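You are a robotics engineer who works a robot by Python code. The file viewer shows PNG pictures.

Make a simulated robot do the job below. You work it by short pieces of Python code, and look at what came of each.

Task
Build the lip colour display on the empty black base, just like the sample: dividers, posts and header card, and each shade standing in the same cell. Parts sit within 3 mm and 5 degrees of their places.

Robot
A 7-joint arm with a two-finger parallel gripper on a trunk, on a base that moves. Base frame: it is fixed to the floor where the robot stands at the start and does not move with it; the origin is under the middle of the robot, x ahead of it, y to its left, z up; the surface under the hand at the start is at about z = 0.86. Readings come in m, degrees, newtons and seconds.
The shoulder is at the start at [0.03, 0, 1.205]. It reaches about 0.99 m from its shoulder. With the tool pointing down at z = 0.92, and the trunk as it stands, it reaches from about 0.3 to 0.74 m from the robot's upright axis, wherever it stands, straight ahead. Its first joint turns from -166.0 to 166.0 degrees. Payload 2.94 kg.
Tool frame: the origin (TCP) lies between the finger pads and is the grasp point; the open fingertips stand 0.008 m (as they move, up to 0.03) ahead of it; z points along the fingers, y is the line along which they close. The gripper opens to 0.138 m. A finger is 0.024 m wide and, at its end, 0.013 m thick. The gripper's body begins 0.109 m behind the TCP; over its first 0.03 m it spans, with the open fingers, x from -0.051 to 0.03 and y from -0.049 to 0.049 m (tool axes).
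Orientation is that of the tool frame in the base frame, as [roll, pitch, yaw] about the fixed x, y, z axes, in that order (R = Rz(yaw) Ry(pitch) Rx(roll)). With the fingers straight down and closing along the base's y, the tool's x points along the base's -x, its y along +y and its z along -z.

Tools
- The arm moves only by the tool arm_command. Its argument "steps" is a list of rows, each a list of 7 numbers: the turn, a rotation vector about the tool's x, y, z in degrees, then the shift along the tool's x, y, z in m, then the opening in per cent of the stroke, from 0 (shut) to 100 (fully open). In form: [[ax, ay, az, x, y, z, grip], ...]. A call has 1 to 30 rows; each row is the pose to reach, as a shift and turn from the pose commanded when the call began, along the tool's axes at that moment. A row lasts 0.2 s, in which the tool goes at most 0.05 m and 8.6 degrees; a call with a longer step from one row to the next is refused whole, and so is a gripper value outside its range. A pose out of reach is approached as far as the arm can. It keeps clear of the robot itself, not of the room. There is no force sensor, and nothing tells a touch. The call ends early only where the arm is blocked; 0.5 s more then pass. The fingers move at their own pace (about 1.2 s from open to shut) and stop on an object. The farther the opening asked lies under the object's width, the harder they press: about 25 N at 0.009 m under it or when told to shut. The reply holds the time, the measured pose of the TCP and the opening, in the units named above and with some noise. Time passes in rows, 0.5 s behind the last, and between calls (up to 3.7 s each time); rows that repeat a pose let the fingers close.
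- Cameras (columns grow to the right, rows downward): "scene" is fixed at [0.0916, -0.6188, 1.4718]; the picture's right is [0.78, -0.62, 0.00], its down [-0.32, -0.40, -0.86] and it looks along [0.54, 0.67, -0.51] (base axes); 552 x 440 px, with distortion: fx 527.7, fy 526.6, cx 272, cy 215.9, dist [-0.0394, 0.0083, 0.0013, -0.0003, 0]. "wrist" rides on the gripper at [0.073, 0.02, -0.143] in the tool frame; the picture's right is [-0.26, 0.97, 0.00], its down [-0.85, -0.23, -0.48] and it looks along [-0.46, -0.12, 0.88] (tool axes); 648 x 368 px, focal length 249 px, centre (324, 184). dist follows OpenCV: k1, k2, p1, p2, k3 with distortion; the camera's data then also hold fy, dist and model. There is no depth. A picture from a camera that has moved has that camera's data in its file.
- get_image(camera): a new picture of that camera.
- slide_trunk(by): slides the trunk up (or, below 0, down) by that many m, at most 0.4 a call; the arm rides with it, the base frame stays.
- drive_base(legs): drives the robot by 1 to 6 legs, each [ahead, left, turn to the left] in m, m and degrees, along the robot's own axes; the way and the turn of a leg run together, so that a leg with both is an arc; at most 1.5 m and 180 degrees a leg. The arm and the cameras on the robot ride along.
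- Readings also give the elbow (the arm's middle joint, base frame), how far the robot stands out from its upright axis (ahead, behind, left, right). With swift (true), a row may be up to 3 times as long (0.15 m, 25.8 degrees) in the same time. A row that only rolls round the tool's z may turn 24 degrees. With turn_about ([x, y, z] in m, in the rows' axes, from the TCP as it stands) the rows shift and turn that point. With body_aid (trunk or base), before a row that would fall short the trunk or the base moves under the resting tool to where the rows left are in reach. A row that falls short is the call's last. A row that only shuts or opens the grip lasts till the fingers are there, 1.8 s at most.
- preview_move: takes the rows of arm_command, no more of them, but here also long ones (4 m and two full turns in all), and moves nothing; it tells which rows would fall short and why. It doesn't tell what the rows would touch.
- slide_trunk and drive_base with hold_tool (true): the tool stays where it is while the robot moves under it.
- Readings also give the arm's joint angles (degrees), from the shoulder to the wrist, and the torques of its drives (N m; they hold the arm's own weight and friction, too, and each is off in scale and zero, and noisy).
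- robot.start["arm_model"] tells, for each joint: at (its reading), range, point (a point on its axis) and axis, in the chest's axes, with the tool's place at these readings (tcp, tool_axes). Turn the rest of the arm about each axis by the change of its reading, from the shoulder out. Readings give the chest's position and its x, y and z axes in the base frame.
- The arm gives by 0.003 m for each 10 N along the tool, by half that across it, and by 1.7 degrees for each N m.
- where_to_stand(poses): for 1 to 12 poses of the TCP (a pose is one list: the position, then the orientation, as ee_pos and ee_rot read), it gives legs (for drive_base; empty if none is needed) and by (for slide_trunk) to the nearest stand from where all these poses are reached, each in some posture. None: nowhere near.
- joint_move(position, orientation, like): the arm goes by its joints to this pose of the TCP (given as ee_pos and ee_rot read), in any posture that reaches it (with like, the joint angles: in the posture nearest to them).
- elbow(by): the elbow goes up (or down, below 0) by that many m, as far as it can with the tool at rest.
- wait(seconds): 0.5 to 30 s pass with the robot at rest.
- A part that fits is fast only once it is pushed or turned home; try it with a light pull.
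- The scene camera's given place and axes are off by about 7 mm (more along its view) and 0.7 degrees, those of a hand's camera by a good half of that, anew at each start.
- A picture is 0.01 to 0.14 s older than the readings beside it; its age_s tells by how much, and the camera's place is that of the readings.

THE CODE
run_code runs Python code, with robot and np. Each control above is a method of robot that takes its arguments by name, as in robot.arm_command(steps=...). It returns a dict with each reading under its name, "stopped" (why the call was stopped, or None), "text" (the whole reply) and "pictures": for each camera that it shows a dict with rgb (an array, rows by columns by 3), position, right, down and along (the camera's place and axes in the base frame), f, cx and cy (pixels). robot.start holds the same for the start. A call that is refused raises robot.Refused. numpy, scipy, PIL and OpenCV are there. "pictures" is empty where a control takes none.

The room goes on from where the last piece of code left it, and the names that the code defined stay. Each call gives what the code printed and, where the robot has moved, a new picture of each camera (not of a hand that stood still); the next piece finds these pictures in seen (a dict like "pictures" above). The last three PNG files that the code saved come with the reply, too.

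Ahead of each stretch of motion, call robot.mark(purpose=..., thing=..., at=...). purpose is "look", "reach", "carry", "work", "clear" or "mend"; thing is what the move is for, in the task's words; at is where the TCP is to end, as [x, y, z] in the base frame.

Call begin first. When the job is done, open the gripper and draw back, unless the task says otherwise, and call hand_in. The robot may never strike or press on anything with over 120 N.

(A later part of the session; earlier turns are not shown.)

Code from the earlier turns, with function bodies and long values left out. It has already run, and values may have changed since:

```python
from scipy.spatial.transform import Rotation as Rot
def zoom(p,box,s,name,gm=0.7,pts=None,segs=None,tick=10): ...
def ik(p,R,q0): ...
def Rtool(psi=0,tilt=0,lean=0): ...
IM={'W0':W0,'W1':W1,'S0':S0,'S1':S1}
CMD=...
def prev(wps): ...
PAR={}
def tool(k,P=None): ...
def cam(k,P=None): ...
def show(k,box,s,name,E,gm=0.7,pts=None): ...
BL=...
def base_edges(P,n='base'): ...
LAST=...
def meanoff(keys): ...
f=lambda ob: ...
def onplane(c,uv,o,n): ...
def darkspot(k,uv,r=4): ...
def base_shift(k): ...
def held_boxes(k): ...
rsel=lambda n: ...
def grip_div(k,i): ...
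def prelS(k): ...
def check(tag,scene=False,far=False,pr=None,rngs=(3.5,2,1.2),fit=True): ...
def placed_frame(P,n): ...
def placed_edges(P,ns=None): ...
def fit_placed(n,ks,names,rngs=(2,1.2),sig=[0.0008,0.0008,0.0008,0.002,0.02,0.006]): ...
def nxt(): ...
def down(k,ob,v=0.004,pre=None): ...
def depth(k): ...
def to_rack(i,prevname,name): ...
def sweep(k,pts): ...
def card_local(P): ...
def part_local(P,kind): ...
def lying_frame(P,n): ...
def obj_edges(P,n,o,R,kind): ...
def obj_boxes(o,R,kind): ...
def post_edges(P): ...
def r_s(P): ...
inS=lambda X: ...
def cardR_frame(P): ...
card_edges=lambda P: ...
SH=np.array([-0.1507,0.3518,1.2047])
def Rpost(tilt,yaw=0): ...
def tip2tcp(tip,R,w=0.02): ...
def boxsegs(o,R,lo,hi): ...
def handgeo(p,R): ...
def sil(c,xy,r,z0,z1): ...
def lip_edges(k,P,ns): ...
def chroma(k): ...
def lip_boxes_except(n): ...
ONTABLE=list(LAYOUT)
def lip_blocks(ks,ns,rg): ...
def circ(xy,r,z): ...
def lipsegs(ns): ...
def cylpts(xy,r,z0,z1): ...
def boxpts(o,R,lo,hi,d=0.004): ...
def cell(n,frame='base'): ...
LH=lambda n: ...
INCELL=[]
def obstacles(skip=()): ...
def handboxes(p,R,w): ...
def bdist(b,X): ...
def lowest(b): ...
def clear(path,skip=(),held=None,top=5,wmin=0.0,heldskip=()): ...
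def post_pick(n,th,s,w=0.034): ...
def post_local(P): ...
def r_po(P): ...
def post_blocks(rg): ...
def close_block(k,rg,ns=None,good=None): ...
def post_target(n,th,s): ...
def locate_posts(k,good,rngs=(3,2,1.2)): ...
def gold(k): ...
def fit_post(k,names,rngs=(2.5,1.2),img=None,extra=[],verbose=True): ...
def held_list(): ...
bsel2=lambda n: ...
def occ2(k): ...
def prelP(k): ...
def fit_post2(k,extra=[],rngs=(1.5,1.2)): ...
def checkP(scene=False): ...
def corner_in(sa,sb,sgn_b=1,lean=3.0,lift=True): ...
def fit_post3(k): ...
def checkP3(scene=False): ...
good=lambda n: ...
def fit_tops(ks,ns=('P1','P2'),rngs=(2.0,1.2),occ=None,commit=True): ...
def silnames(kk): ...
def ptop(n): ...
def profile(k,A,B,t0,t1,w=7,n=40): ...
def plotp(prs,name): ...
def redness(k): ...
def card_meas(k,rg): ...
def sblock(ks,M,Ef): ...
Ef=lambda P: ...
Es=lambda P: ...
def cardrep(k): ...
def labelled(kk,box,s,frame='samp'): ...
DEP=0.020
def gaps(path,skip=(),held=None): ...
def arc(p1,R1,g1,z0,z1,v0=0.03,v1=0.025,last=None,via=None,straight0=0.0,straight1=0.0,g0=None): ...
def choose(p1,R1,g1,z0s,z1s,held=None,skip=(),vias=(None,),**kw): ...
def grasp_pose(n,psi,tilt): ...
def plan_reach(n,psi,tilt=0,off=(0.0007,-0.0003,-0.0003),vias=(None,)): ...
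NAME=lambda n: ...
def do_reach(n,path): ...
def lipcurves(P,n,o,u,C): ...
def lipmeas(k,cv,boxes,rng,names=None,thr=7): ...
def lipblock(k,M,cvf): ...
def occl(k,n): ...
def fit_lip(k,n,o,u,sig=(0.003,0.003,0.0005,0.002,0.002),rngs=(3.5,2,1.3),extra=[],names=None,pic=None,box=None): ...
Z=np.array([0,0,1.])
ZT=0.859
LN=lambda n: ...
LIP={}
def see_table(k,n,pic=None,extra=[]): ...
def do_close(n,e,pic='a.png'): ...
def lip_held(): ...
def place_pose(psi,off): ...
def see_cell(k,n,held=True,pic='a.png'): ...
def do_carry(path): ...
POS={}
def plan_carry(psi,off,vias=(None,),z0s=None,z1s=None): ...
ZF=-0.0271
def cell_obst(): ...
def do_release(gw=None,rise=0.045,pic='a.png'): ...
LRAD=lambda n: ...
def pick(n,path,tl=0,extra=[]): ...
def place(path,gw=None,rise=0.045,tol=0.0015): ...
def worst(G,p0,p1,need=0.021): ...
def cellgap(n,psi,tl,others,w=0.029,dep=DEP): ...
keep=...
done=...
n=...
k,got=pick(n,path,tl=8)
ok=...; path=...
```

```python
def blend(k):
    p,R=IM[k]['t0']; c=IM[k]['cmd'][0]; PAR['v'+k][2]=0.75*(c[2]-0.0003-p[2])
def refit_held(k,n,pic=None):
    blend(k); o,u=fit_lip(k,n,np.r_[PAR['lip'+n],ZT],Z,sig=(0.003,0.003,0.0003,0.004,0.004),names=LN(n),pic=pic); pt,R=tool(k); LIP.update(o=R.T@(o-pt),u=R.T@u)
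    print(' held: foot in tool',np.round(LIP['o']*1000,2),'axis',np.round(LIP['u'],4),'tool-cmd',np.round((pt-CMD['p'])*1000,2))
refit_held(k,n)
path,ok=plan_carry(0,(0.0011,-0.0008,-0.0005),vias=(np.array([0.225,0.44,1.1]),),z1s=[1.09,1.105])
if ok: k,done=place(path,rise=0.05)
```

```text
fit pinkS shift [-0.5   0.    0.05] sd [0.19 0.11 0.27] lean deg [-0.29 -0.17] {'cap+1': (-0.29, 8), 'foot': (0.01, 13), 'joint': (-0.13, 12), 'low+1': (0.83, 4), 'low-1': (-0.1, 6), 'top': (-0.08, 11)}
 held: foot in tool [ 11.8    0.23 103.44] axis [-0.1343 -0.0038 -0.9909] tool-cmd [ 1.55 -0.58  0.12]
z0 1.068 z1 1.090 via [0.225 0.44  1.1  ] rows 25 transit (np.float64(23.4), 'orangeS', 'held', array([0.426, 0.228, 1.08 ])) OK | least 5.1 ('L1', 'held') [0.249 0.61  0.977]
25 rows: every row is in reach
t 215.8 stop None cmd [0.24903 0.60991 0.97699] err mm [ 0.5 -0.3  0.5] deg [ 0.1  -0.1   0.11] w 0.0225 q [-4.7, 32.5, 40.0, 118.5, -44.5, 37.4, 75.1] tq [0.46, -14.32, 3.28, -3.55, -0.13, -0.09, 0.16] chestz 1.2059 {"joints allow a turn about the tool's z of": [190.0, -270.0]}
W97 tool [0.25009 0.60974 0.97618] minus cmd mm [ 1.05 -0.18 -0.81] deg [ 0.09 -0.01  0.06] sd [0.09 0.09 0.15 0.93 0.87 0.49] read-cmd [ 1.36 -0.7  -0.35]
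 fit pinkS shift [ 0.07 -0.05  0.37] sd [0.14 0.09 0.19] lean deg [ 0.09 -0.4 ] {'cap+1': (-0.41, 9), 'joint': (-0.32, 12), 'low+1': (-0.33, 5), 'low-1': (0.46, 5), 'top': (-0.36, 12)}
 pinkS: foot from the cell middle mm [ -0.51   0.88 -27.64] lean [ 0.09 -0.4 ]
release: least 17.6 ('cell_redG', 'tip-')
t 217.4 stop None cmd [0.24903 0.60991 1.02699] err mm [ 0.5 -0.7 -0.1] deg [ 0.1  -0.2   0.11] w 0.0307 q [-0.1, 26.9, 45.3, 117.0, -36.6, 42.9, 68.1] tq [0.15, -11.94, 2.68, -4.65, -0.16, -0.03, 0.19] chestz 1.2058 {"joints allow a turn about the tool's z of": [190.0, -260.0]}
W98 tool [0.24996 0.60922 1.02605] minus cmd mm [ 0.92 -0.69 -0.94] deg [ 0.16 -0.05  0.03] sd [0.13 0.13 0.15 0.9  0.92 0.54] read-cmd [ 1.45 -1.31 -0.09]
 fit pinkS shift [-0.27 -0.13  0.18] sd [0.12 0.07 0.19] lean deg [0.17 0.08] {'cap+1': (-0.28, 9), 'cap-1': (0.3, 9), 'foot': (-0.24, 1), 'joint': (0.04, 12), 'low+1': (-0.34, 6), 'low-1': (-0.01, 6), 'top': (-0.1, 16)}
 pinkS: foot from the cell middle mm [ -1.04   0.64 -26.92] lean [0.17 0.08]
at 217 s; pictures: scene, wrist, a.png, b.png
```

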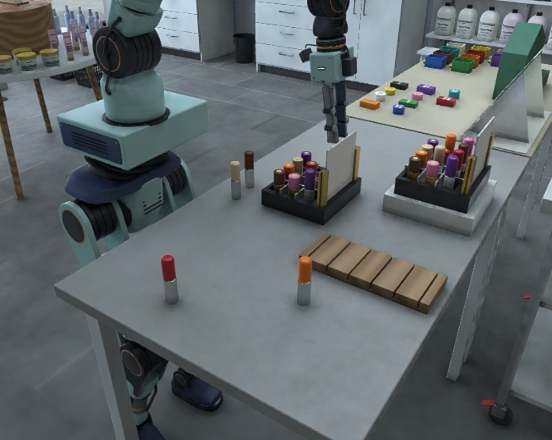

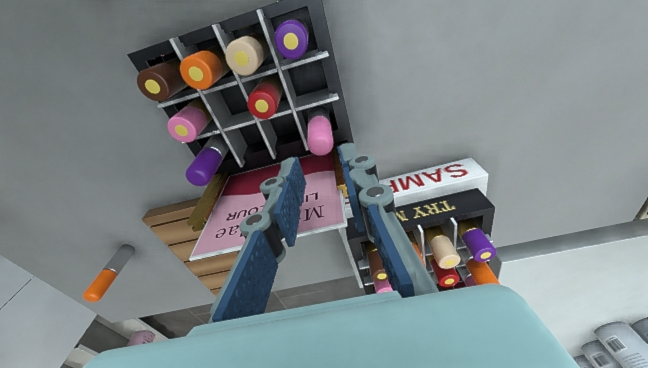

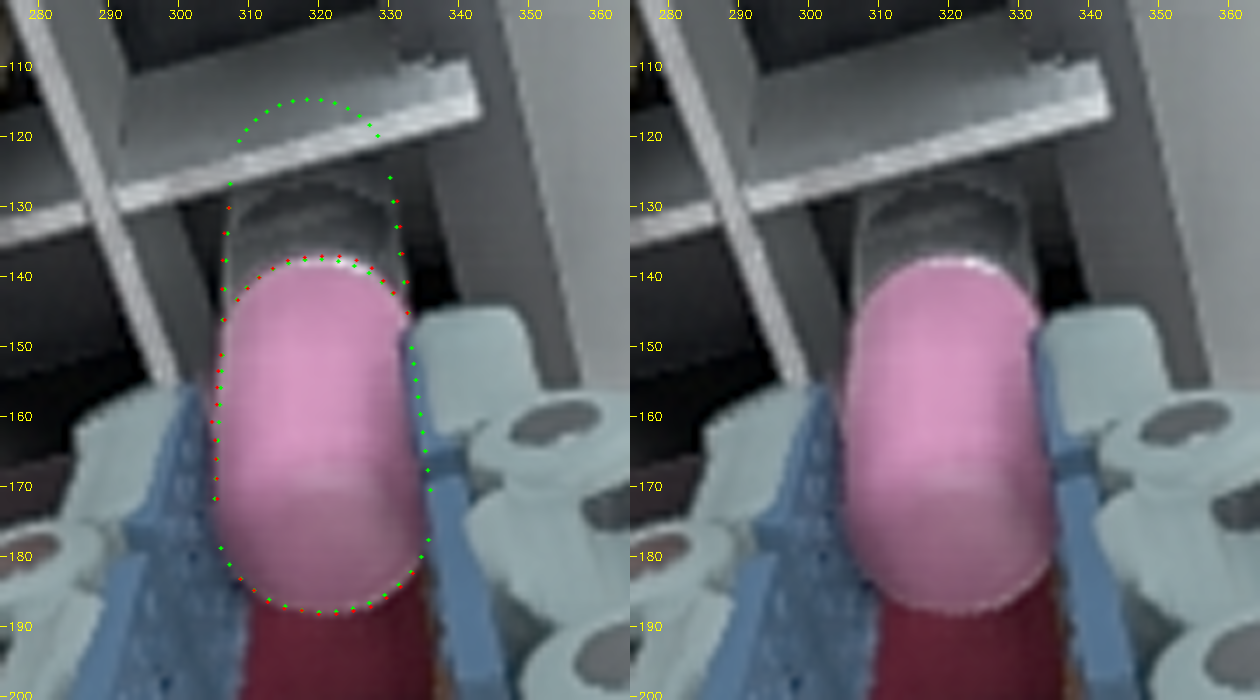

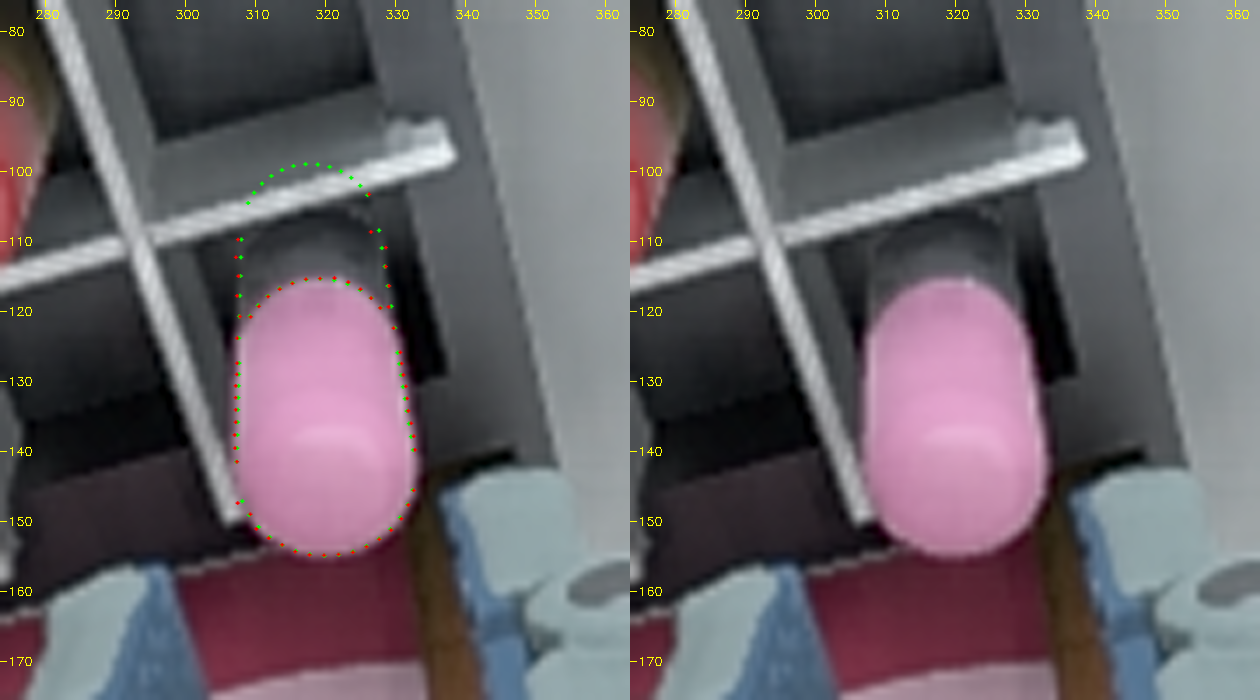

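```python
_ob=obstacles
def spts(xy,z0):
    a=np.linspace(0,2*np.pi,36,endpoint=False); h=0.0938; pr=[(0.01145,z) for z in np.arange(0.03,0.05,0.005)]+[(0.0113,z) for z in np.arange(0.052,h-0.005,0.003)]+[(0.0063+0.005*np.cos(t),h-0.005+0.005*np.sin(t)) for t in np.radians([0,25,50,90])]+[(0.003,h)]
    return np.vstack([np.stack([xy[0]+r*np.cos(a),xy[1]+r*np.sin(a),np.full(36,z0+z)],1) for r,z in pr])
def obstacles(skip=()):
    O=_ob(skip); zf=PAR['base'][2]+ZF
    for n in INCELL:
        if 'cell_'+n in O: xy=POS.get(n,cell(n))[:2]; O['cell_'+n]=spts(xy,zf) if n[-1]=='S' else cylpts(xy,0.0127,zf+0.03,zf+0.070)
    return O
def cellgap(n,psi,tl,others,w=0.0275,dep=DEP,xo=0.0):
    keep=list(INCELL); INCELL[:]=others
    try:
        R=Rtool(psi,tl); p=cell(n)+[0,0,ZF+LH(n)-dep/2]-R[:,2]*(0.030-dep/2)+Rtool(psi,0)[:,0]*xo
        O=obstacles(); res={}
        for dz in(0,0.01,0.02,0.04):
            for bn,b in handboxes(p+[0,0,dz],R,w).items():
                for on,X in O.items():
                    if on.startswith('cell') or on in('C1','P1','P2'): res[on]=min(res.get(on,9),bdist(b,X))
    finally: INCELL[:]=keep
    s=sorted(res.items(),key=lambda t:t[1])[:2]; return s[0][1],'%d/%d/%.0f: '%(psi,tl,xo*1000)+' '.join('%s %.1f'%(a.replace('cell_',''),b*1000) for a,b in s)
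now=list(INCELL)
for n,oth,opts,dep in(('redS',now,[(ps,tl,xo) for ps in(-40,-45,-50,-55) for tl in(4,8,12) for xo in(0,0.002,0.004)],0.018),
                  ('brownS',now+['redS'],[(ps,tl,0) for ps in(125,128,131,135,138,141) for tl in(-5,-7,-9)]+[(ps,tl,0) for ps in(42,45,48) for tl in(0,4)],0.018),
                  ('beigeS',now+['redS','brownS'],[(ps,tl,0) for ps in(0,15,25,35,135,145,155) for tl in(-10,-12)],0.016),
                  ('orangeS',now+['redS','brownS','beigeS'],[(ps,tl,0) for ps in(0,15,25,35,45) for tl in(0,5)],0.016)):
    r=sorted([cellgap(n,ps,tl,oth,dep=dep,xo=xo) for ps,tl,xo in opts],reverse=True); print(n); [print('   ',x[1]) for x in r[:12]]
```

```text
redS
    -50/12/4: C1 7.8 purpleS 8.6
    -45/4/4: C1 7.2 purpleS 7.4
    -45/8/4: purpleS 6.8 C1 8.3
    -50/8/4: C1 6.8 purpleS 9.1
    -55/12/4: C1 6.5 purpleS 10.8
    -50/12/2: C1 6.4 purpleS 6.6
    -45/12/4: purpleS 6.3 C1 9.2
    -55/8/4: C1 5.8 purpleS 11.3
    -50/4/4: C1 5.7 purpleS 9.7
    -50/8/2: C1 5.6 purpleS 7.1
    -45/4/2: purpleS 5.4 C1 5.8
    -55/12/2: C1 5.3 purpleS 8.8
brownS
    131/-9/0: C1 4.9 redG 5.5
    135/-5/0: redS 4.5 C1 4.8
    131/-7/0: C1 4.3 redG 5.6
    135/-7/0: redS 4.2 C1 5.3
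    128/-9/0: C1 4.2 redG 4.8
    45/4/0: pinkS 4.1 redS 4.6
    135/-9/0: redS 3.9 pinkS 5.5
    125/-9/0: C1 3.9 redG 4.6
    48/4/0: C1 3.8 pinkS 5.6
    128/-7/0: C1 3.8 redG 5.0
    131/-5/0: C1 3.8 redG 5.7
    42/0/0: pinkS 3.3 redS 3.5
beigeS
    0/-10/0: pinkG 6.7 redG 6.8
    0/-12/0: pinkG 6.4 redG 6.5
    155/-10/0: redG 6.3 pinkG 9.0
    145/-10/0: redG 6.2 redS 8.3
    35/-10/0: redG 6.2 redS 8.8
    15/-10/0: redG 6.2 pinkG 8.3
    25/-10/0: redG 6.1 pinkG 9.0
    145/-12/0: redG 5.9 redS 8.1
    155/-12/0: redG 5.9 pinkG 9.1
    35/-12/0: redG 5.8 redS 8.5
    15/-12/0: redG 5.8 pinkG 8.2
    25/-12/0: redG 5.8 pinkG 9.1
orangeS
    35/0/0: redG 8.1 pinkS 9.1
    25/0/0: redG 8.1 pinkS 12.4
    15/0/0: redG 8.1 pinkS 15.0
    0/0/0: redG 8.1 pinkS 18.7
    0/5/0: redG 7.6 pinkS 18.1
    25/5/0: redG 7.2 pinkS 11.7
    35/5/0: redG 7.1 pinkS 8.5
    15/5/0: redG 7.1 pinkS 14.4
    45/0/0: pinkS 4.9 purpleG 9.0
    45/5/0: pinkS 4.2 purpleG 8.4
at 217 s; pictures: none, as the robot has not moved
```

```python
XO=0.0
def grasp_pose(n,psi,tilt):
    R=Rtool(psi,tilt); return np.r_[PAR['lip'+n],ZT+LH(n)-DEP/2]-R[:,2]*(0.030-DEP/2)+Rtool(psi,0)[:,0]*XO,R
def pick(n,path,tl=0,extra=[]):
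    k=do_reach(n,path); blend(k); e=see_table(k,n,pic='b.png',extra=extra)
    # the sideways part of the miss, in the horizontal plane
    d=e-np.array([0,0,0.030-DEP/2]); dw=CMD['R']@d; x=CMD['R'][:,0]*[1,1,0]; x/=np.linalg.norm(x); e=np.array([dw@x+XO,d[1],dw[2]]); print(' miss',np.round(e*1000,2))
    if LAST['stopped'] or np.abs(e[:2]).max()>0.005: print('NOT closing'); return k,False
    k=do_close(n,e); LIP['tl']=tl; refit_held(k,n,'a.png'); return k,True
n='redS'; DEP=0.018; XO=-0.0035
path,ok=plan_reach(n,75,-8,off=(0.0005,0.0,-0.0004),vias=(np.array([0.21,0.52,1.04]),np.array([0.205,0.54,1.045])))
print(np.round([p for p,R,w in path],3).tolist())
if ok: k,got=pick(n,path,tl=-8)
```

```text
z0 1.027 z1 1.015 via [0.21 0.52 1.04] rows 15 transit (30.0, '', '', array([0.24, 0.59, 1.03])) OK | least 9.5 ('redS', 'tip-') [0.21  0.098 0.976]
15 rows: every row is in reach
[[0.24, 0.59, 1.03], [0.224, 0.55, 1.035], [0.213, 0.508, 1.038], [0.21, 0.465, 1.037], [0.21, 0.421, 1.034], [0.21, 0.377, 1.032], [0.21, 0.334, 1.029], [0.21, 0.29, 1.026], [0.21, 0.247, 1.024], [0.21, 0.203, 1.021], [0.21, 0.159, 1.019], [0.21, 0.116, 1.016], [0.21, 0.098, 0.997], [0.21, 0.098, 0.976], [0.21, 0.098, 0.965]]
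t 220.8 stop None cmd [0.20984 0.09799 0.9652 ] err mm [-0.4 -0.  -0.8] deg [ 0.1  -0.03  0.  ] w 0.0427 q [74.7, 37.3, 50.8, 121.9, -55.3, 45.2, -61.2] tq [0.14, -13.36, 4.04, -2.68, -0.21, 0.09, 0.24] chestz 1.2061 {"joints allow a turn about the tool's z of": [340.0, -120.0]}
 fit redS shift [ 0.39 -0.95 -1.41] sd [0.1  0.11 0.38] lean deg [-0.07 -0.08] {'cap+1': (0.72, 9), 'cap-1': (-0.14, 9), 'foot': (0.19, 13), 'joint': (0.03, 12), 'low+1': (-0.13, 5), 'low-1': (-0.4, 4), 'top': (0.11, 16)}
 grip point in tool [ 3.31 -1.18 22.97] foot [0.2092 0.091  0.8576]
 miss [ 0.05 -1.18 -1.49]
t 221.4 stop None cmd [0.21098 0.09769 0.9652 ] err mm [-0.7  0.4 -0.4] deg [-0. -0.  0.] w 0.0228 q [74.5, 37.4, 50.8, 121.7, -55.2, 45.3, -61.2] tq [0.74, -13.42, 4.08, -2.78, -0.1, 0.14, 0.17] chestz 1.2061 {"joints allow a turn about the tool's z of": [340.0, -120.0]}
 fit redS shift [ 0.46  1.04 -0.26] sd [0.11 0.1  0.29] lean deg [ 0.12 -0.34] {'cap+1': (0.56, 9), 'foot': (0.08, 13), 'joint': (0.11, 9), 'low+1': (-0.17, 6), 'top': (0.01, 15)}
 held: foot in tool [ -8.7    0.79 105.39] axis [ 0.1441 -0.0044 -0.9896] tool-cmd [ 0.73  0.45 -0.87]
 fit redS shift [ 0.56  1.13 -0.23] sd [0.11 0.1  0.29] lean deg [ 0.16 -0.3 ] {'cap+1': (0.56, 9), 'foot': (0.07, 13), 'joint': (0.11, 9), 'low+1': (-0.16, 6), 'low-1': (-0.2, 1), 'top': (-0.0, 15)}
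 held: foot in tool [ -8.78   0.75 105.79] axis [ 0.1432 -0.0049 -0.9897] tool-cmd [ 0.73  0.45 -0.44]
at 221 s; pictures: scene, wrist, b.png, a.png
```

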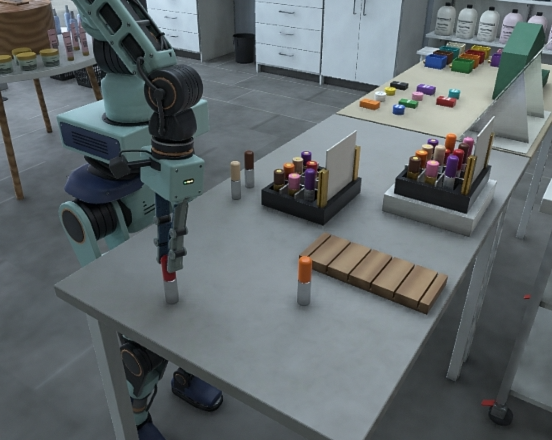

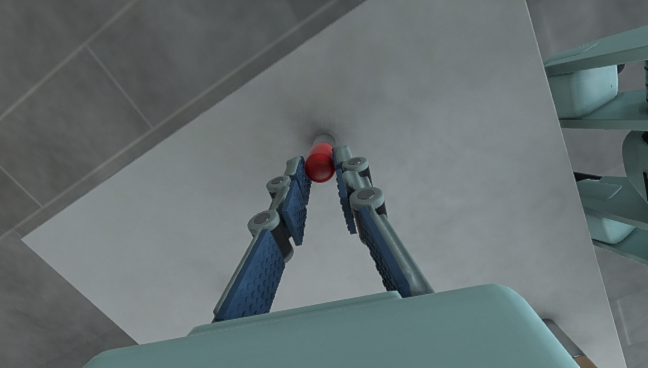

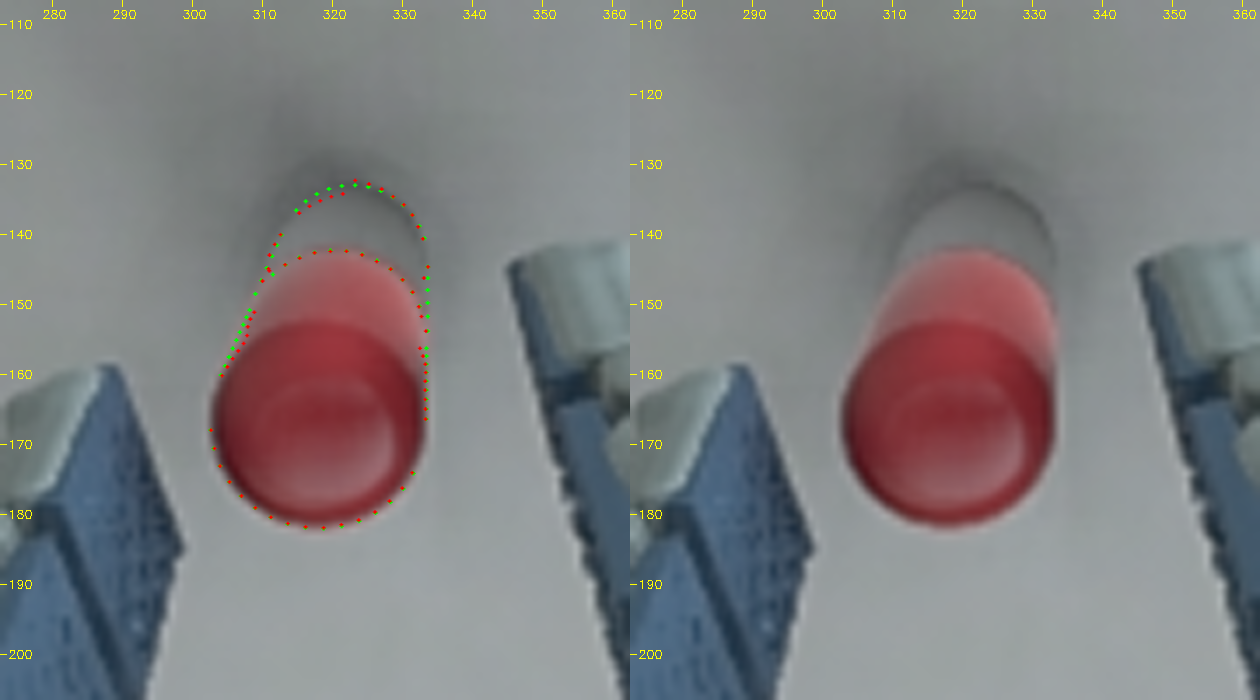

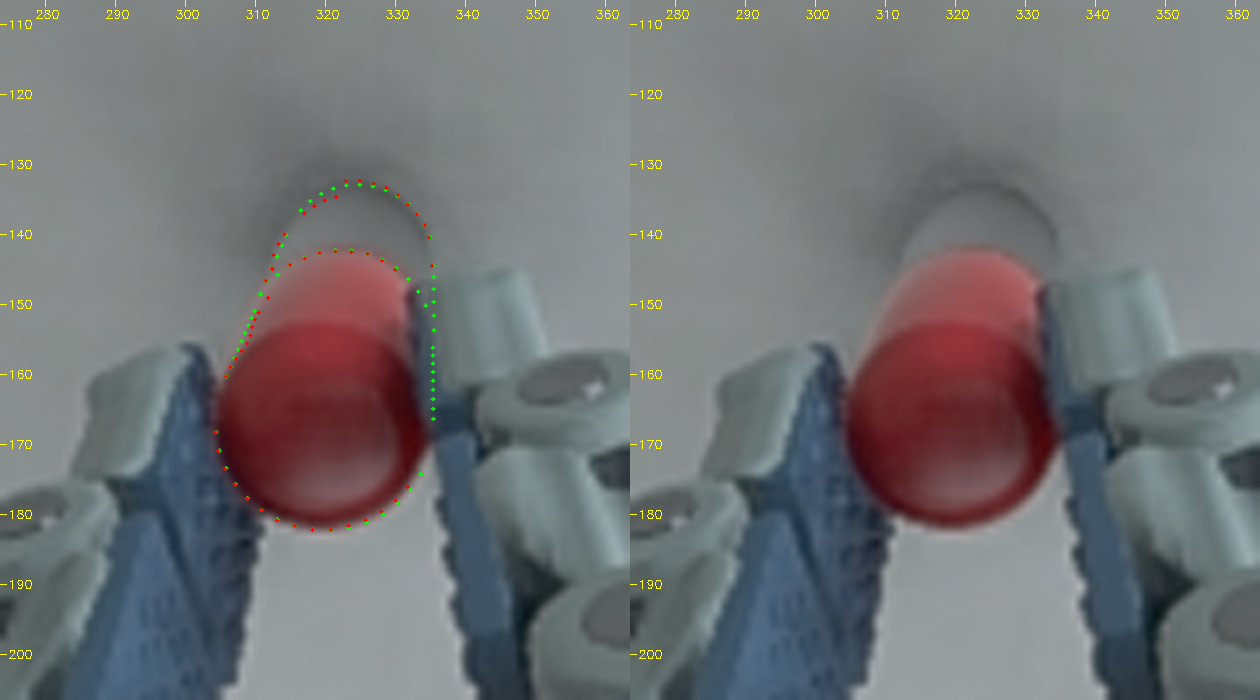

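```python
def plan_tight(psi,off,vias,z1s,z0s=None,straight1=0.078,v1=0.017):
    p,R=place_pose(psi,off); z=CMD['p'][2]
    wp,path,ok=choose(p,R,CMD['g'],z0s or [z+d for d in(0.045,0.065,0.085,0.105,0.125,0.145)],z1s,held=lip_held(),vias=vias,straight0=0.012,straight1=straight1,v0=0.028,v1=v1,last=0.006)
    prev(wp); G=gaps([(q+np.array(off),R_,w) for q,R_,w in path[-8:]]); print('hand only:',[(round(g[0][2],3),round(g[1]*1000,1),g[2],g[3]) for g in G[::2]])
    print([(np.round(q,3).tolist(),round(np.degrees(Rot.from_matrix(R_@R.T).magnitude()))) for q,R_,w in path]); return path,ok
path,ok=plan_tight(133,(0.0008,0.0002,-0.0005),vias=(np.array([0.205,0.44,1.09]),np.array([0.2,0.47,1.095])),z1s=[1.092,1.10,1.11])
```

```text
z0 1.010 z1 1.100 via [0.2   0.47  1.095] rows 20 transit (np.float64(21.5), 'cell_purpleS', 'held', array([0.234, 0.515, 1.093])) OK | least 1.5 ('L1', 'held') [0.249 0.534 1.01 ]
20 rows: every row is in reach
hand only: [(np.float64(1.076), np.float64(28.7), 'C1', 'tip-'), (np.float64(1.06), np.float64(17.1), 'C1', 'tip-'), (np.float64(1.043), np.float64(15.9), 'C1', 'tip-'), (np.float64(1.026), np.float64(11.0), 'C1', 'knuckle-'), (np.float64(1.009), np.float64(11.0), 'C1', 'knuckle-'), (np.float64(0.993), np.float64(8.3), 'cell_purpleS', 'tip+'), (np.float64(0.978), np.float64(7.9), 'cell_purpleS', 'tip+')]
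[([0.211, 0.098, 0.979], 58), ([0.211, 0.103, 1.006], 58), ([0.21, 0.143, 1.021], 52), ([0.208, 0.187, 1.03], 47), ([0.207, 0.23, 1.04], 41), ([0.206, 0.273, 1.05], 35), ([0.205, 0.317, 1.06], 30), ([0.203, 0.36, 1.07], 24), ([0.202, 0.403, 1.08], 19), ([0.202, 0.447, 1.09], 13), ([0.215, 0.488, 1.096], 7), ([0.241, 0.523, 1.092], 1), ([0.247, 0.532, 1.077], 0), ([0.249, 0.534, 1.06], 0), ([0.249, 0.534, 1.043], 0), ([0.249, 0.534, 1.027], 0), ([0.249, 0.534, 1.01], 0), ([0.249, 0.534, 0.993], 0), ([0.249, 0.534, 0.982], 0), ([0.249, 0.534, 0.979], 0)]
at 221 s; pictures: scene, wrist
```

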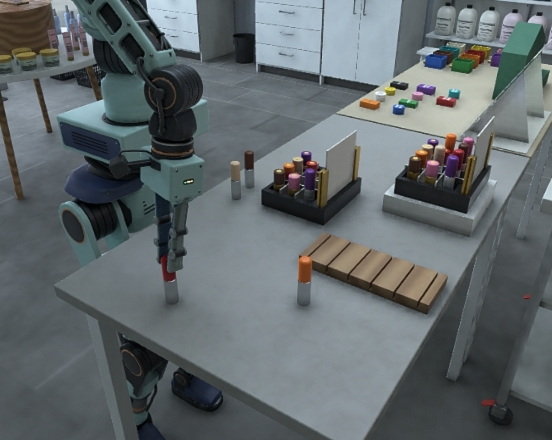

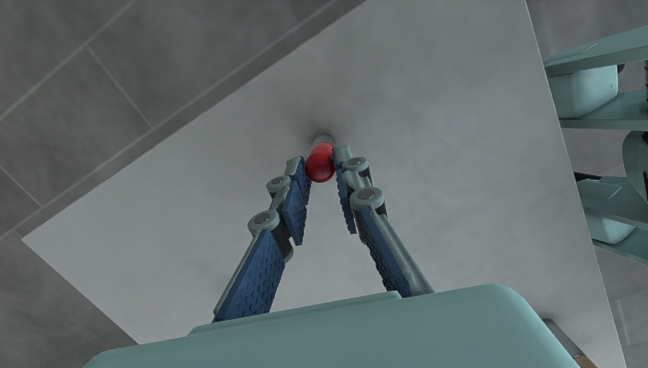

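```python
k,e=do_carry(path); print(BL[k](PAR,True))
p,R=tool(k); G=gaps([(p,R,0.0275),(p+[0,0,0.05],R,0.0275)]); print(min(G,key=lambda t:t[1]))
show(k,(150,0,560,300),3,'b.png',base_edges(PAR))
```

```text
t 225.7 stop None cmd [0.2488  0.53406 0.9789 ] err mm [ 0.1 -0.1 -0.2] deg [-0.07  0.07  0.19] w 0.0228 q [15.4, 38.4, 57.2, 121.8, -55.9, 50.0, -55.3] tq [0.42, -12.66, 4.37, -2.59, -0.12, 0.13, 0.24] chestz 1.2056 {"joints allow a turn about the tool's z of": [330.0, -130.0]}
W101 tool [0.24923 0.53469 0.97813] minus cmd mm [ 0.43  0.63 -0.77] deg [-0.05  0.03  0.19] sd [0.11 0.1  0.13 0.86 0.97 0.72] read-cmd [-0.81  1.23 -0.29]
 fit redS shift [0.54 0.06 0.1 ] sd [0.09 0.13 0.2 ] lean deg [0.55 0.06] {'cap+1': (-0.44, 9), 'foot': (0.11, 8), 'joint': (-1.11, 4), 'low+1': (0.17, 6), 'low-1': (0.42, 1), 'top': (-0.27, 11)}
 redS: foot from the cell middle mm [ -0.09   0.43 -27.87] lean [0.55 0.06]
{'base:iB': (0.01, 27), 'base:iF': (0.09, 3), 'base:iL': (-0.0, 10), 'base:iR': (0.06, 42), 'base:oF': (-0.13, 9), 'base:oL': (0.13, 7), 'base:oR': (-0.33, 64)}
(array([0.24923, 0.53469, 0.99813]), np.float64(0.007020941607694326), 'C1', 'knuckle-')
at 226 s; pictures: scene, wrist, a.png, b.png
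```

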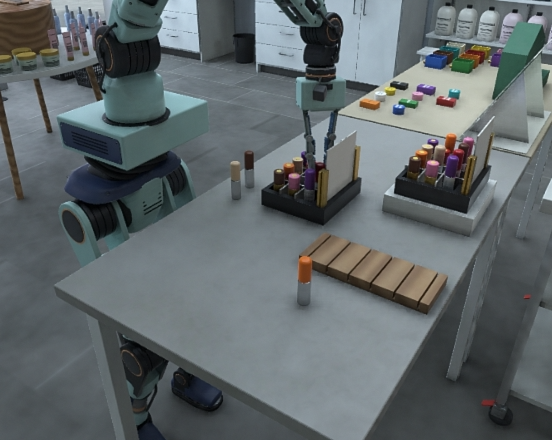

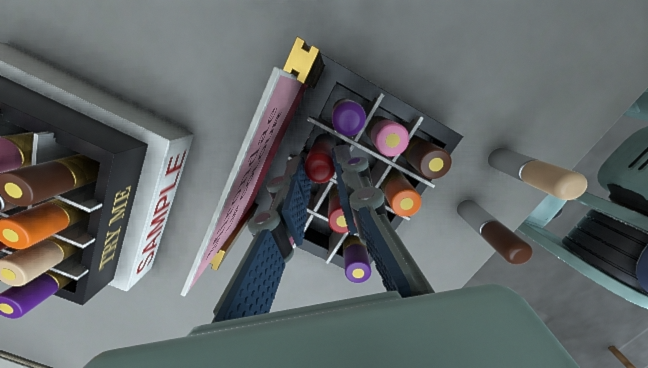

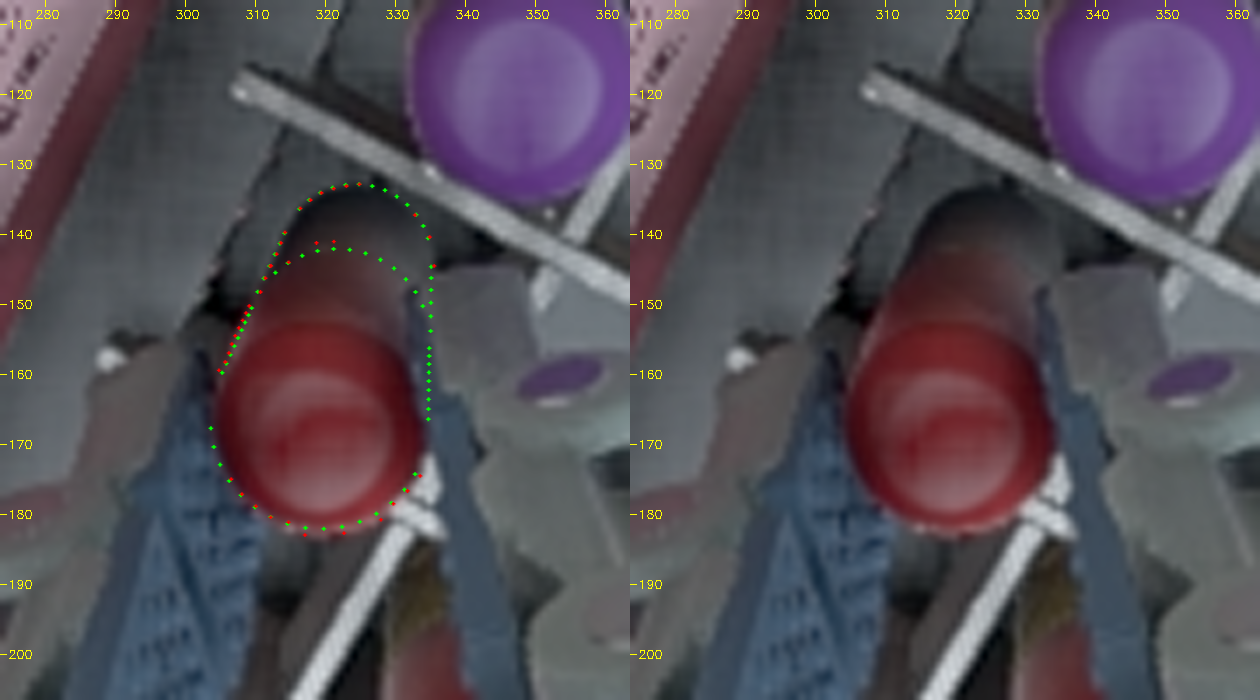

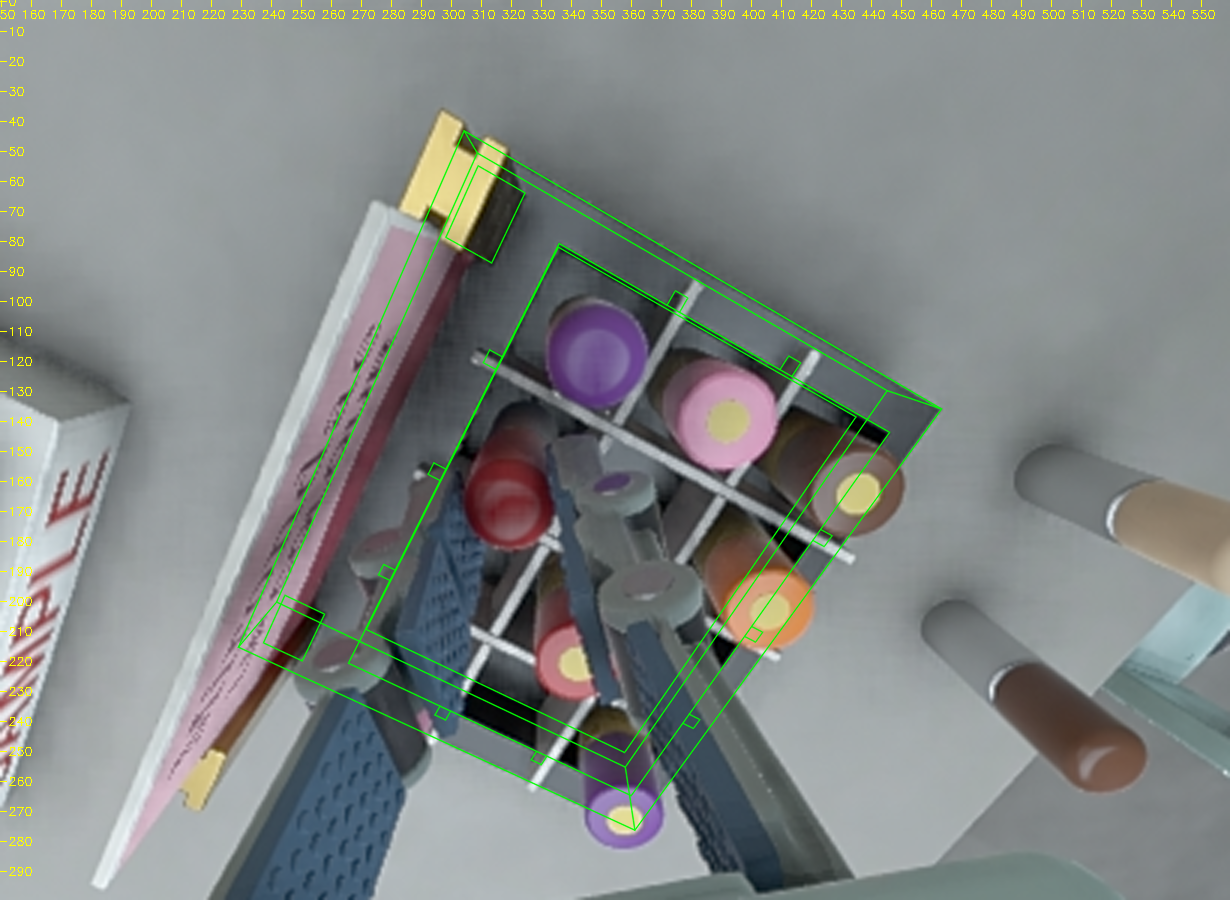

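```python
k=do_release(0.028,0.05)
n='brownS'; DEP=0.018; XO=0.0
path,ok=plan_reach(n,72,-8,off=(0.0003,0.0002,-0.0005),vias=(None,))
print([(np.round(q,3).tolist(),round(np.degrees(Rot.from_matrix(R_@path[-1][1].T).magnitude()))) for q,R_,w in path])
q=np.array(LAST['joint angles'])
for p,R,w in path[::2]+[path[-1]]:
    q,e=ik(p-SH,R,q); print(np.round(q),round(e,2))
```

```text
release: least 7.3 ('cell_purpleS', 'tip+')
t 227.4 stop None cmd [0.2488  0.53406 1.0289 ] err mm [0.2 0.2 0.3] deg [-0.   0.   0.2] w 0.0281 q [20.9, 33.6, 64.4, 120.1, -48.6, 54.9, -61.3] tq [-0.36, -10.78, 3.95, -4.11, -0.24, 0.26, 0.23] chestz 1.204 {"joints allow a turn about the tool's z of": [330.0, -130.0]}
W102 tool [0.24896 0.53422 1.0275 ] minus cmd mm [ 0.16  0.16 -1.4 ] deg [-0.   -0.01  0.19] sd [0.15 0.14 0.16 0.92 0.98 0.8 ] read-cmd [0.77 0.04 0.37]
 fit redS shift [ 0.24 -1.43  0.07] sd [0.1  0.11 0.2 ] lean deg [ 0.31 -0.17] {'cap+1': (-0.37, 9), 'cap-1': (0.42, 2), 'foot': (0.37, 9), 'joint': (-0.67, 9), 'low+1': (0.19, 6), 'low-1': (0.0, 6), 'top': (-0.14, 12)}
 redS: foot from the cell middle mm [ -0.31  -0.76 -27.03] lean [ 0.31 -0.17]
z0 1.029 z1 1.015 via None rows 11 transit (np.float64(17.6), 'C1', 'knuckle-', array([0.237, 0.533, 1.028])) OK | least 7.7 ('C1', 'knuckle-') [0.249 0.534 1.029]
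11 rows: every row is in reach
[([0.237, 0.533, 1.028], 57), ([0.214, 0.532, 1.026], 49), ([0.191, 0.53, 1.025], 42), ([0.168, 0.528, 1.023], 34), ([0.145, 0.527, 1.021], 26), ([0.122, 0.525, 1.019], 18), ([0.098, 0.524, 1.018], 10), ([0.077, 0.522, 1.014], 3), ([0.068, 0.521, 0.997], 0), ([0.067, 0.521, 0.976], 0), ([0.067, 0.521, 0.965], 0)]
[ 21.  32.  64. 122. -47.  54. -57.] 0.0
[ 19.  27.  64. 127. -42.  51. -41.] 0.0
[ 17.  21.  63. 133. -35.  48. -27.] 0.0
[ 16.  16.  64. 138. -27.  45. -14.] 0.0
[ 11.  16.  61. 142. -27.  40.   0.] 0.0
[  3.  22.  52. 143. -37.  36.   9.] 0.0
[  3.  22.  52. 143. -37.  36.   9.] 0.0
at 227 s; pictures: scene, wrist, a.png
```

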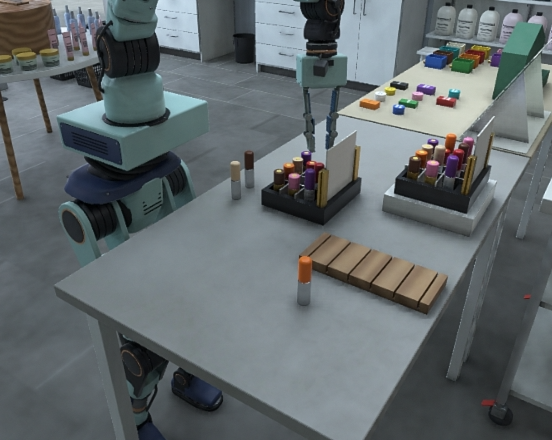

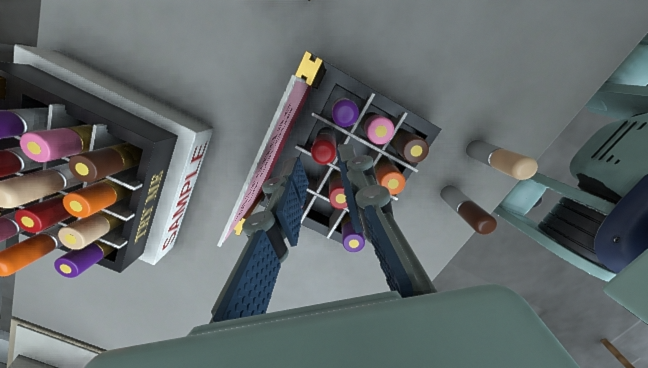

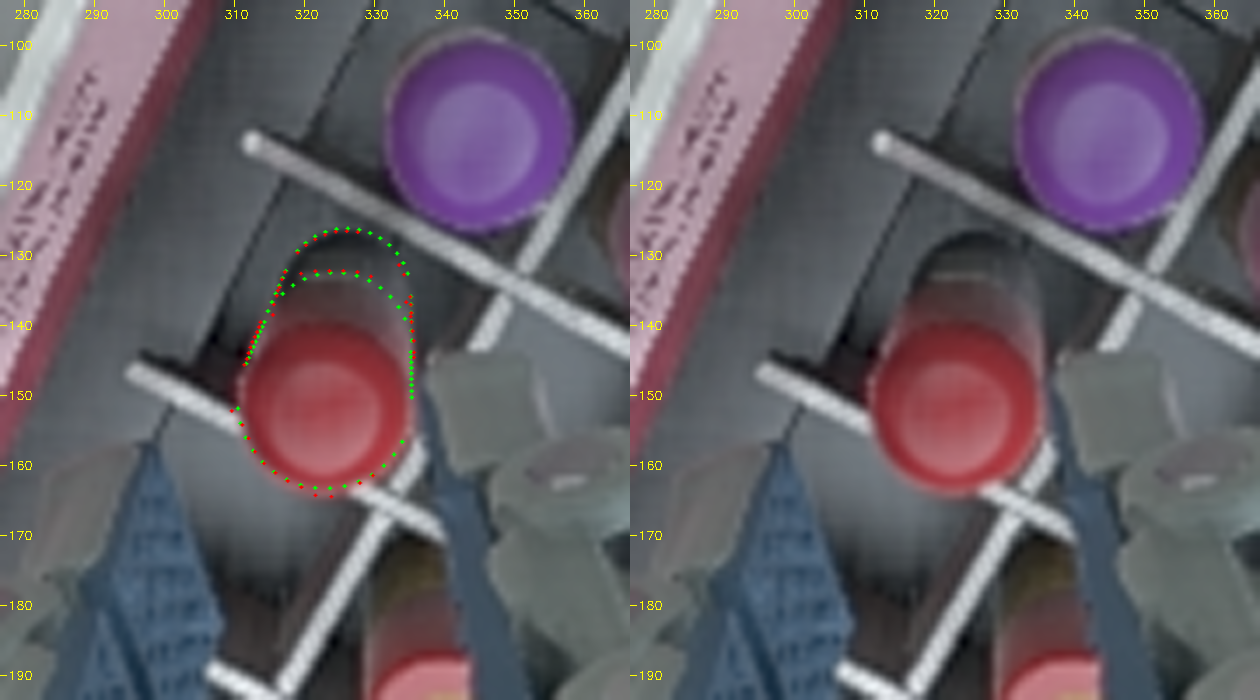

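```python
POS['redS'][:2]=(cell('redS')+[0,-0.0002,0])[:2]
k,got=pick(n,path,tl=-8)
if got: path,ok=plan_tight(133,(0.0004,0.0003,-0.0006),vias=(None,),z1s=[1.092,1.10,1.11])
```

```text
t 230.0 stop None cmd [0.06734 0.52144 0.9653 ] err mm [ 0.1 -0.5 -0.9] deg [-0.    0.31  0.06] w 0.0431 q [2.3, 22.6, 52.1, 143.3, -36.6, 36.2, 9.0] tq [0.69, -8.89, 2.22, -1.71, 0.08, 0.17, 0.16] chestz 1.2059 {"joints allow a turn about the tool's z of": [240.0, -210.0]}
 fit brownS shift [-1.5   1.63 -0.5 ] sd [0.1  0.12 0.39] lean deg [-0.02 -0.03] {'cap+1': (0.27, 9), 'cap-1': (-0.21, 9), 'foot': (0.08, 11), 'joint': (-0.67, 9), 'low+1': (0.58, 5), 'low-1': (-0.2, 4), 'top': (0.0, 16)}
 grip point in tool [-0.46  1.34 21.56] foot [0.0653 0.5205 0.8585]
 miss [-0.37  1.34 -0.62]
t 230.7 stop None cmd [0.06607 0.52185 0.9653 ] err mm [-0.9 -0.9 -1.3] deg [-0.03  0.22  0.07] w 0.0232 q [2.2, 22.4, 52.3, 143.5, -36.5, 36.0, 9.2] tq [0.18, -8.33, 1.99, -1.95, 0.06, 0.37, 0.14] chestz 1.2059 {"joints allow a turn about the tool's z of": [240.0, -210.0]}
 fit brownS shift [ 0.5  -0.03 -0.03] sd [0.11 0.1  0.29] lean deg [-0.15 -0.02] {'cap+1': (0.15, 9), 'foot': (0.14, 13), 'joint': (-0.52, 8), 'low+1': (0.79, 5), 'top': (-0.07, 15)}
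 held: foot in tool [-12.42  -0.22 105.09] axis [ 0.1415  0.0062 -0.9899] tool-cmd [ 0.85  0.96 -0.53]
 fit brownS shift [ 0.55  0.01 -0.02] sd [0.11 0.1  0.29] lean deg [-0.14 -0.01] {'cap+1': (0.14, 9), 'foot': (0.13, 13), 'joint': (-0.53, 8), 'low+1': (0.79, 5), 'top': (-0.07, 15)}
 held: foot in tool [-12.47  -0.24 105.25] axis [ 0.1412  0.006  -0.99  ] tool-cmd [ 0.85  0.96 -0.36]
z0 1.050 z1 1.100 via None rows 19 transit (np.float64(22.7), 'cell_orangeG', 'held', array([0.144, 0.542, 1.071])) OK | least 1.8 ('L1', 'held') [0.251 0.571 1.01 ]
19 rows: every row is in reach
hand only: [(np.float64(1.076), np.float64(27.5), 'C1', 'tip-'), (np.float64(1.059), np.float64(15.2), 'C1', 'tip-'), (np.float64(1.042), np.float64(14.1), 'C1', 'tip-'), (np.float64(1.026), np.float64(9.2), 'C1', 'knuckle-'), (np.float64(1.009), np.float64(9.3), 'C1', 'knuckle-'), (np.float64(0.992), np.float64(5.8), 'cell_redS', 'tip+'), (np.float64(0.978), np.float64(5.4), 'cell_redS', 'tip+')]
[([0.066, 0.522, 0.979], 61), ([0.066, 0.522, 1.006], 61), ([0.07, 0.523, 1.033], 61), ([0.084, 0.527, 1.051], 56), ([0.104, 0.532, 1.061], 48), ([0.128, 0.538, 1.067], 41), ([0.152, 0.544, 1.073], 33), ([0.175, 0.551, 1.08], 25), ([0.199, 0.557, 1.086], 17), ([0.222, 0.563, 1.092], 9), ([0.239, 0.568, 1.089], 1), ([0.249, 0.57, 1.076], 0), ([0.251, 0.571, 1.06], 0), ([0.251, 0.571, 1.043], 0), ([0.251, 0.571, 1.026], 0), ([0.251, 0.571, 1.01], 0), ([0.251, 0.571, 0.993], 0), ([0.251, 0.571, 0.982], 0), ([0.251, 0.571, 0.979], 0)]
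at 231 s; pictures: scene, wrist, b.png, a.png
```

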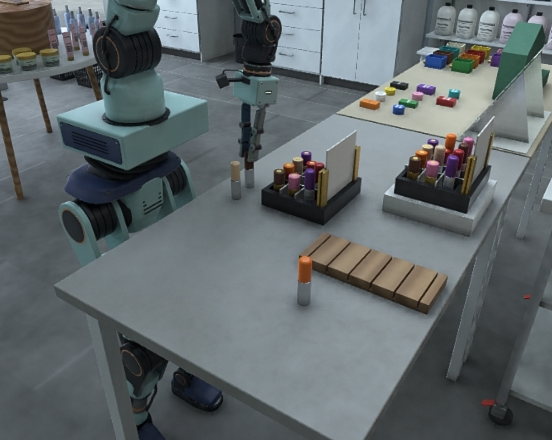

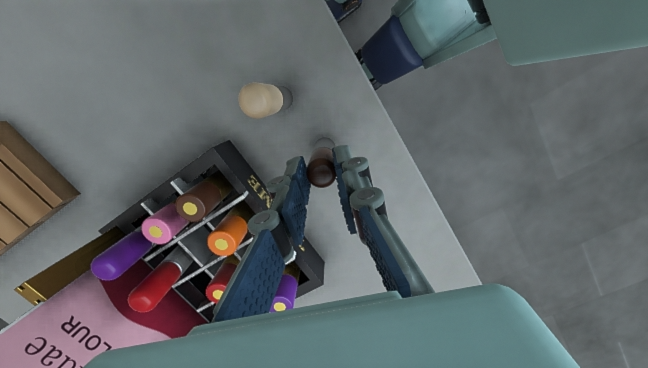

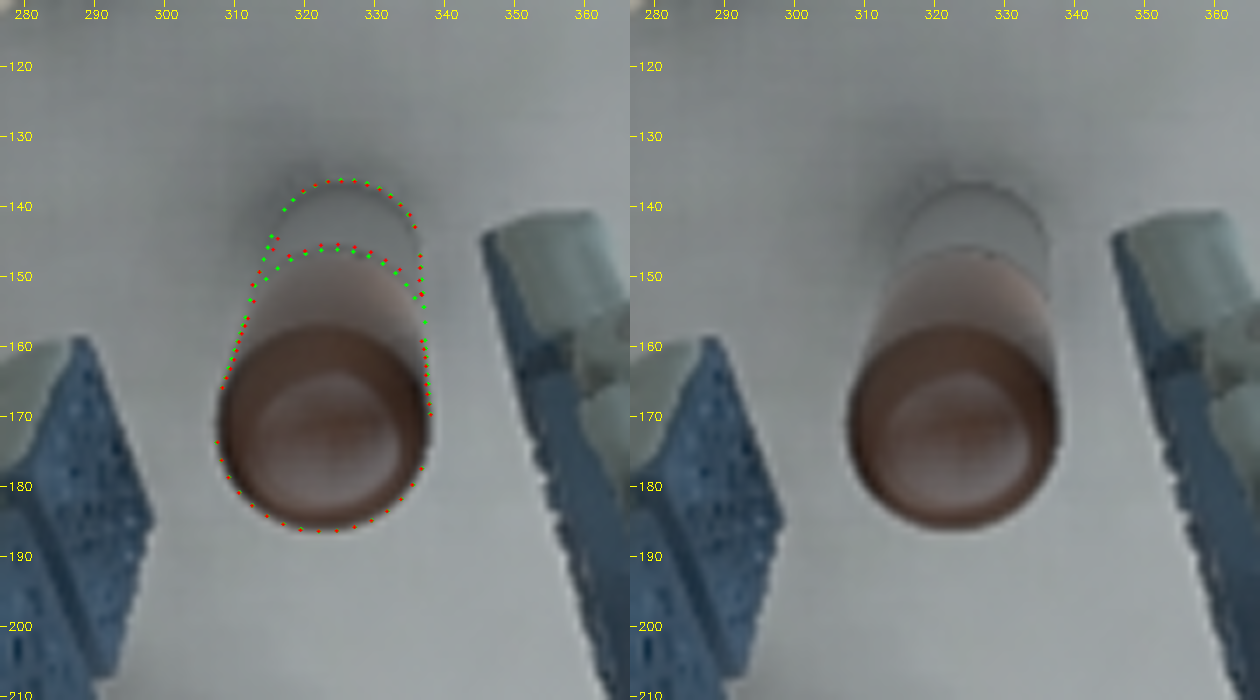

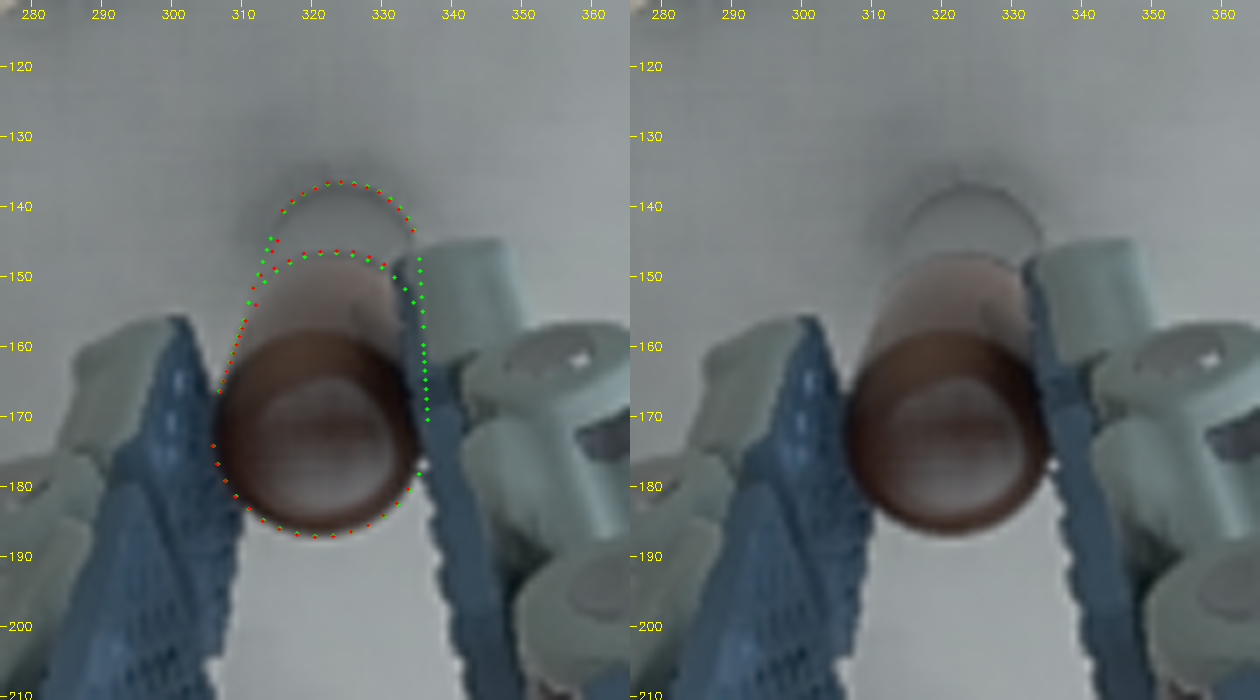

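```python
k,e=do_carry(path); print(BL[k](PAR,True))
p,R=tool(k); G=gaps([(p,R,0.0275),(p+[0,0,0.05],R,0.0275)]); print([(round(g[1]*1000,1),g[2],g[3]) for g in G])
zoom(cam(k),(150,0,560,300),3,'b.png')
```

```text
t 234.9 stop None cmd [0.25086 0.57056 0.97898] err mm [ 0.7 -0.9 -0.8] deg [ 0.14 -0.14  0.03] w 0.0232 q [9.6, 40.8, 56.5, 117.7, -55.9, 52.4, -52.2] tq [0.5, -13.29, 4.47, -2.5, -0.15, 0.09, 0.22] chestz 1.2059 {"joints allow a turn about the tool's z of": [320.0, -130.0]}
W105 tool [0.2514  0.57024 0.97747] minus cmd mm [ 0.54 -0.32 -1.51] deg [-0.02 -0.16 -0.03] sd [0.11 0.1  0.11 0.91 0.93 0.63] read-cmd [ 1.2  -0.34  0.37]
 fit brownS shift [ 0.14  0.01 -0.02] sd [0.09 0.12 0.2 ] lean deg [-0.16 -0.41] {'cap+1': (-0.51, 9), 'foot': (0.16, 8), 'joint': (-0.1, 2), 'low+1': (-0.03, 6), 'top': (0.03, 15)}
 brownS: foot from the cell middle mm [  0.33  -0.48 -28.62] lean [-0.16 -0.41]
{'base:iB': (0.05, 42), 'base:iF': (0.15, 6), 'base:iL': (-0.02, 5), 'base:iR': (0.09, 10), 'base:oF': (-0.15, 13), 'base:oL': (0.14, 9), 'base:oR': (-0.11, 66), 'base:srL': (-0.4, 1)}
[(np.float64(3.9), 'cell_redS', 'tip+'), (np.float64(4.1), 'cell_redS', 'tip+'), (np.float64(4.6), 'C1', 'knuckle-'), (np.float64(4.9), 'C1', 'knuckle-'), (np.float64(4.6), 'C1', 'knuckle-'), (np.float64(4.8), 'C1', 'knuckle-')]
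at 235 s; pictures: scene, wrist, a.png, b.png
```

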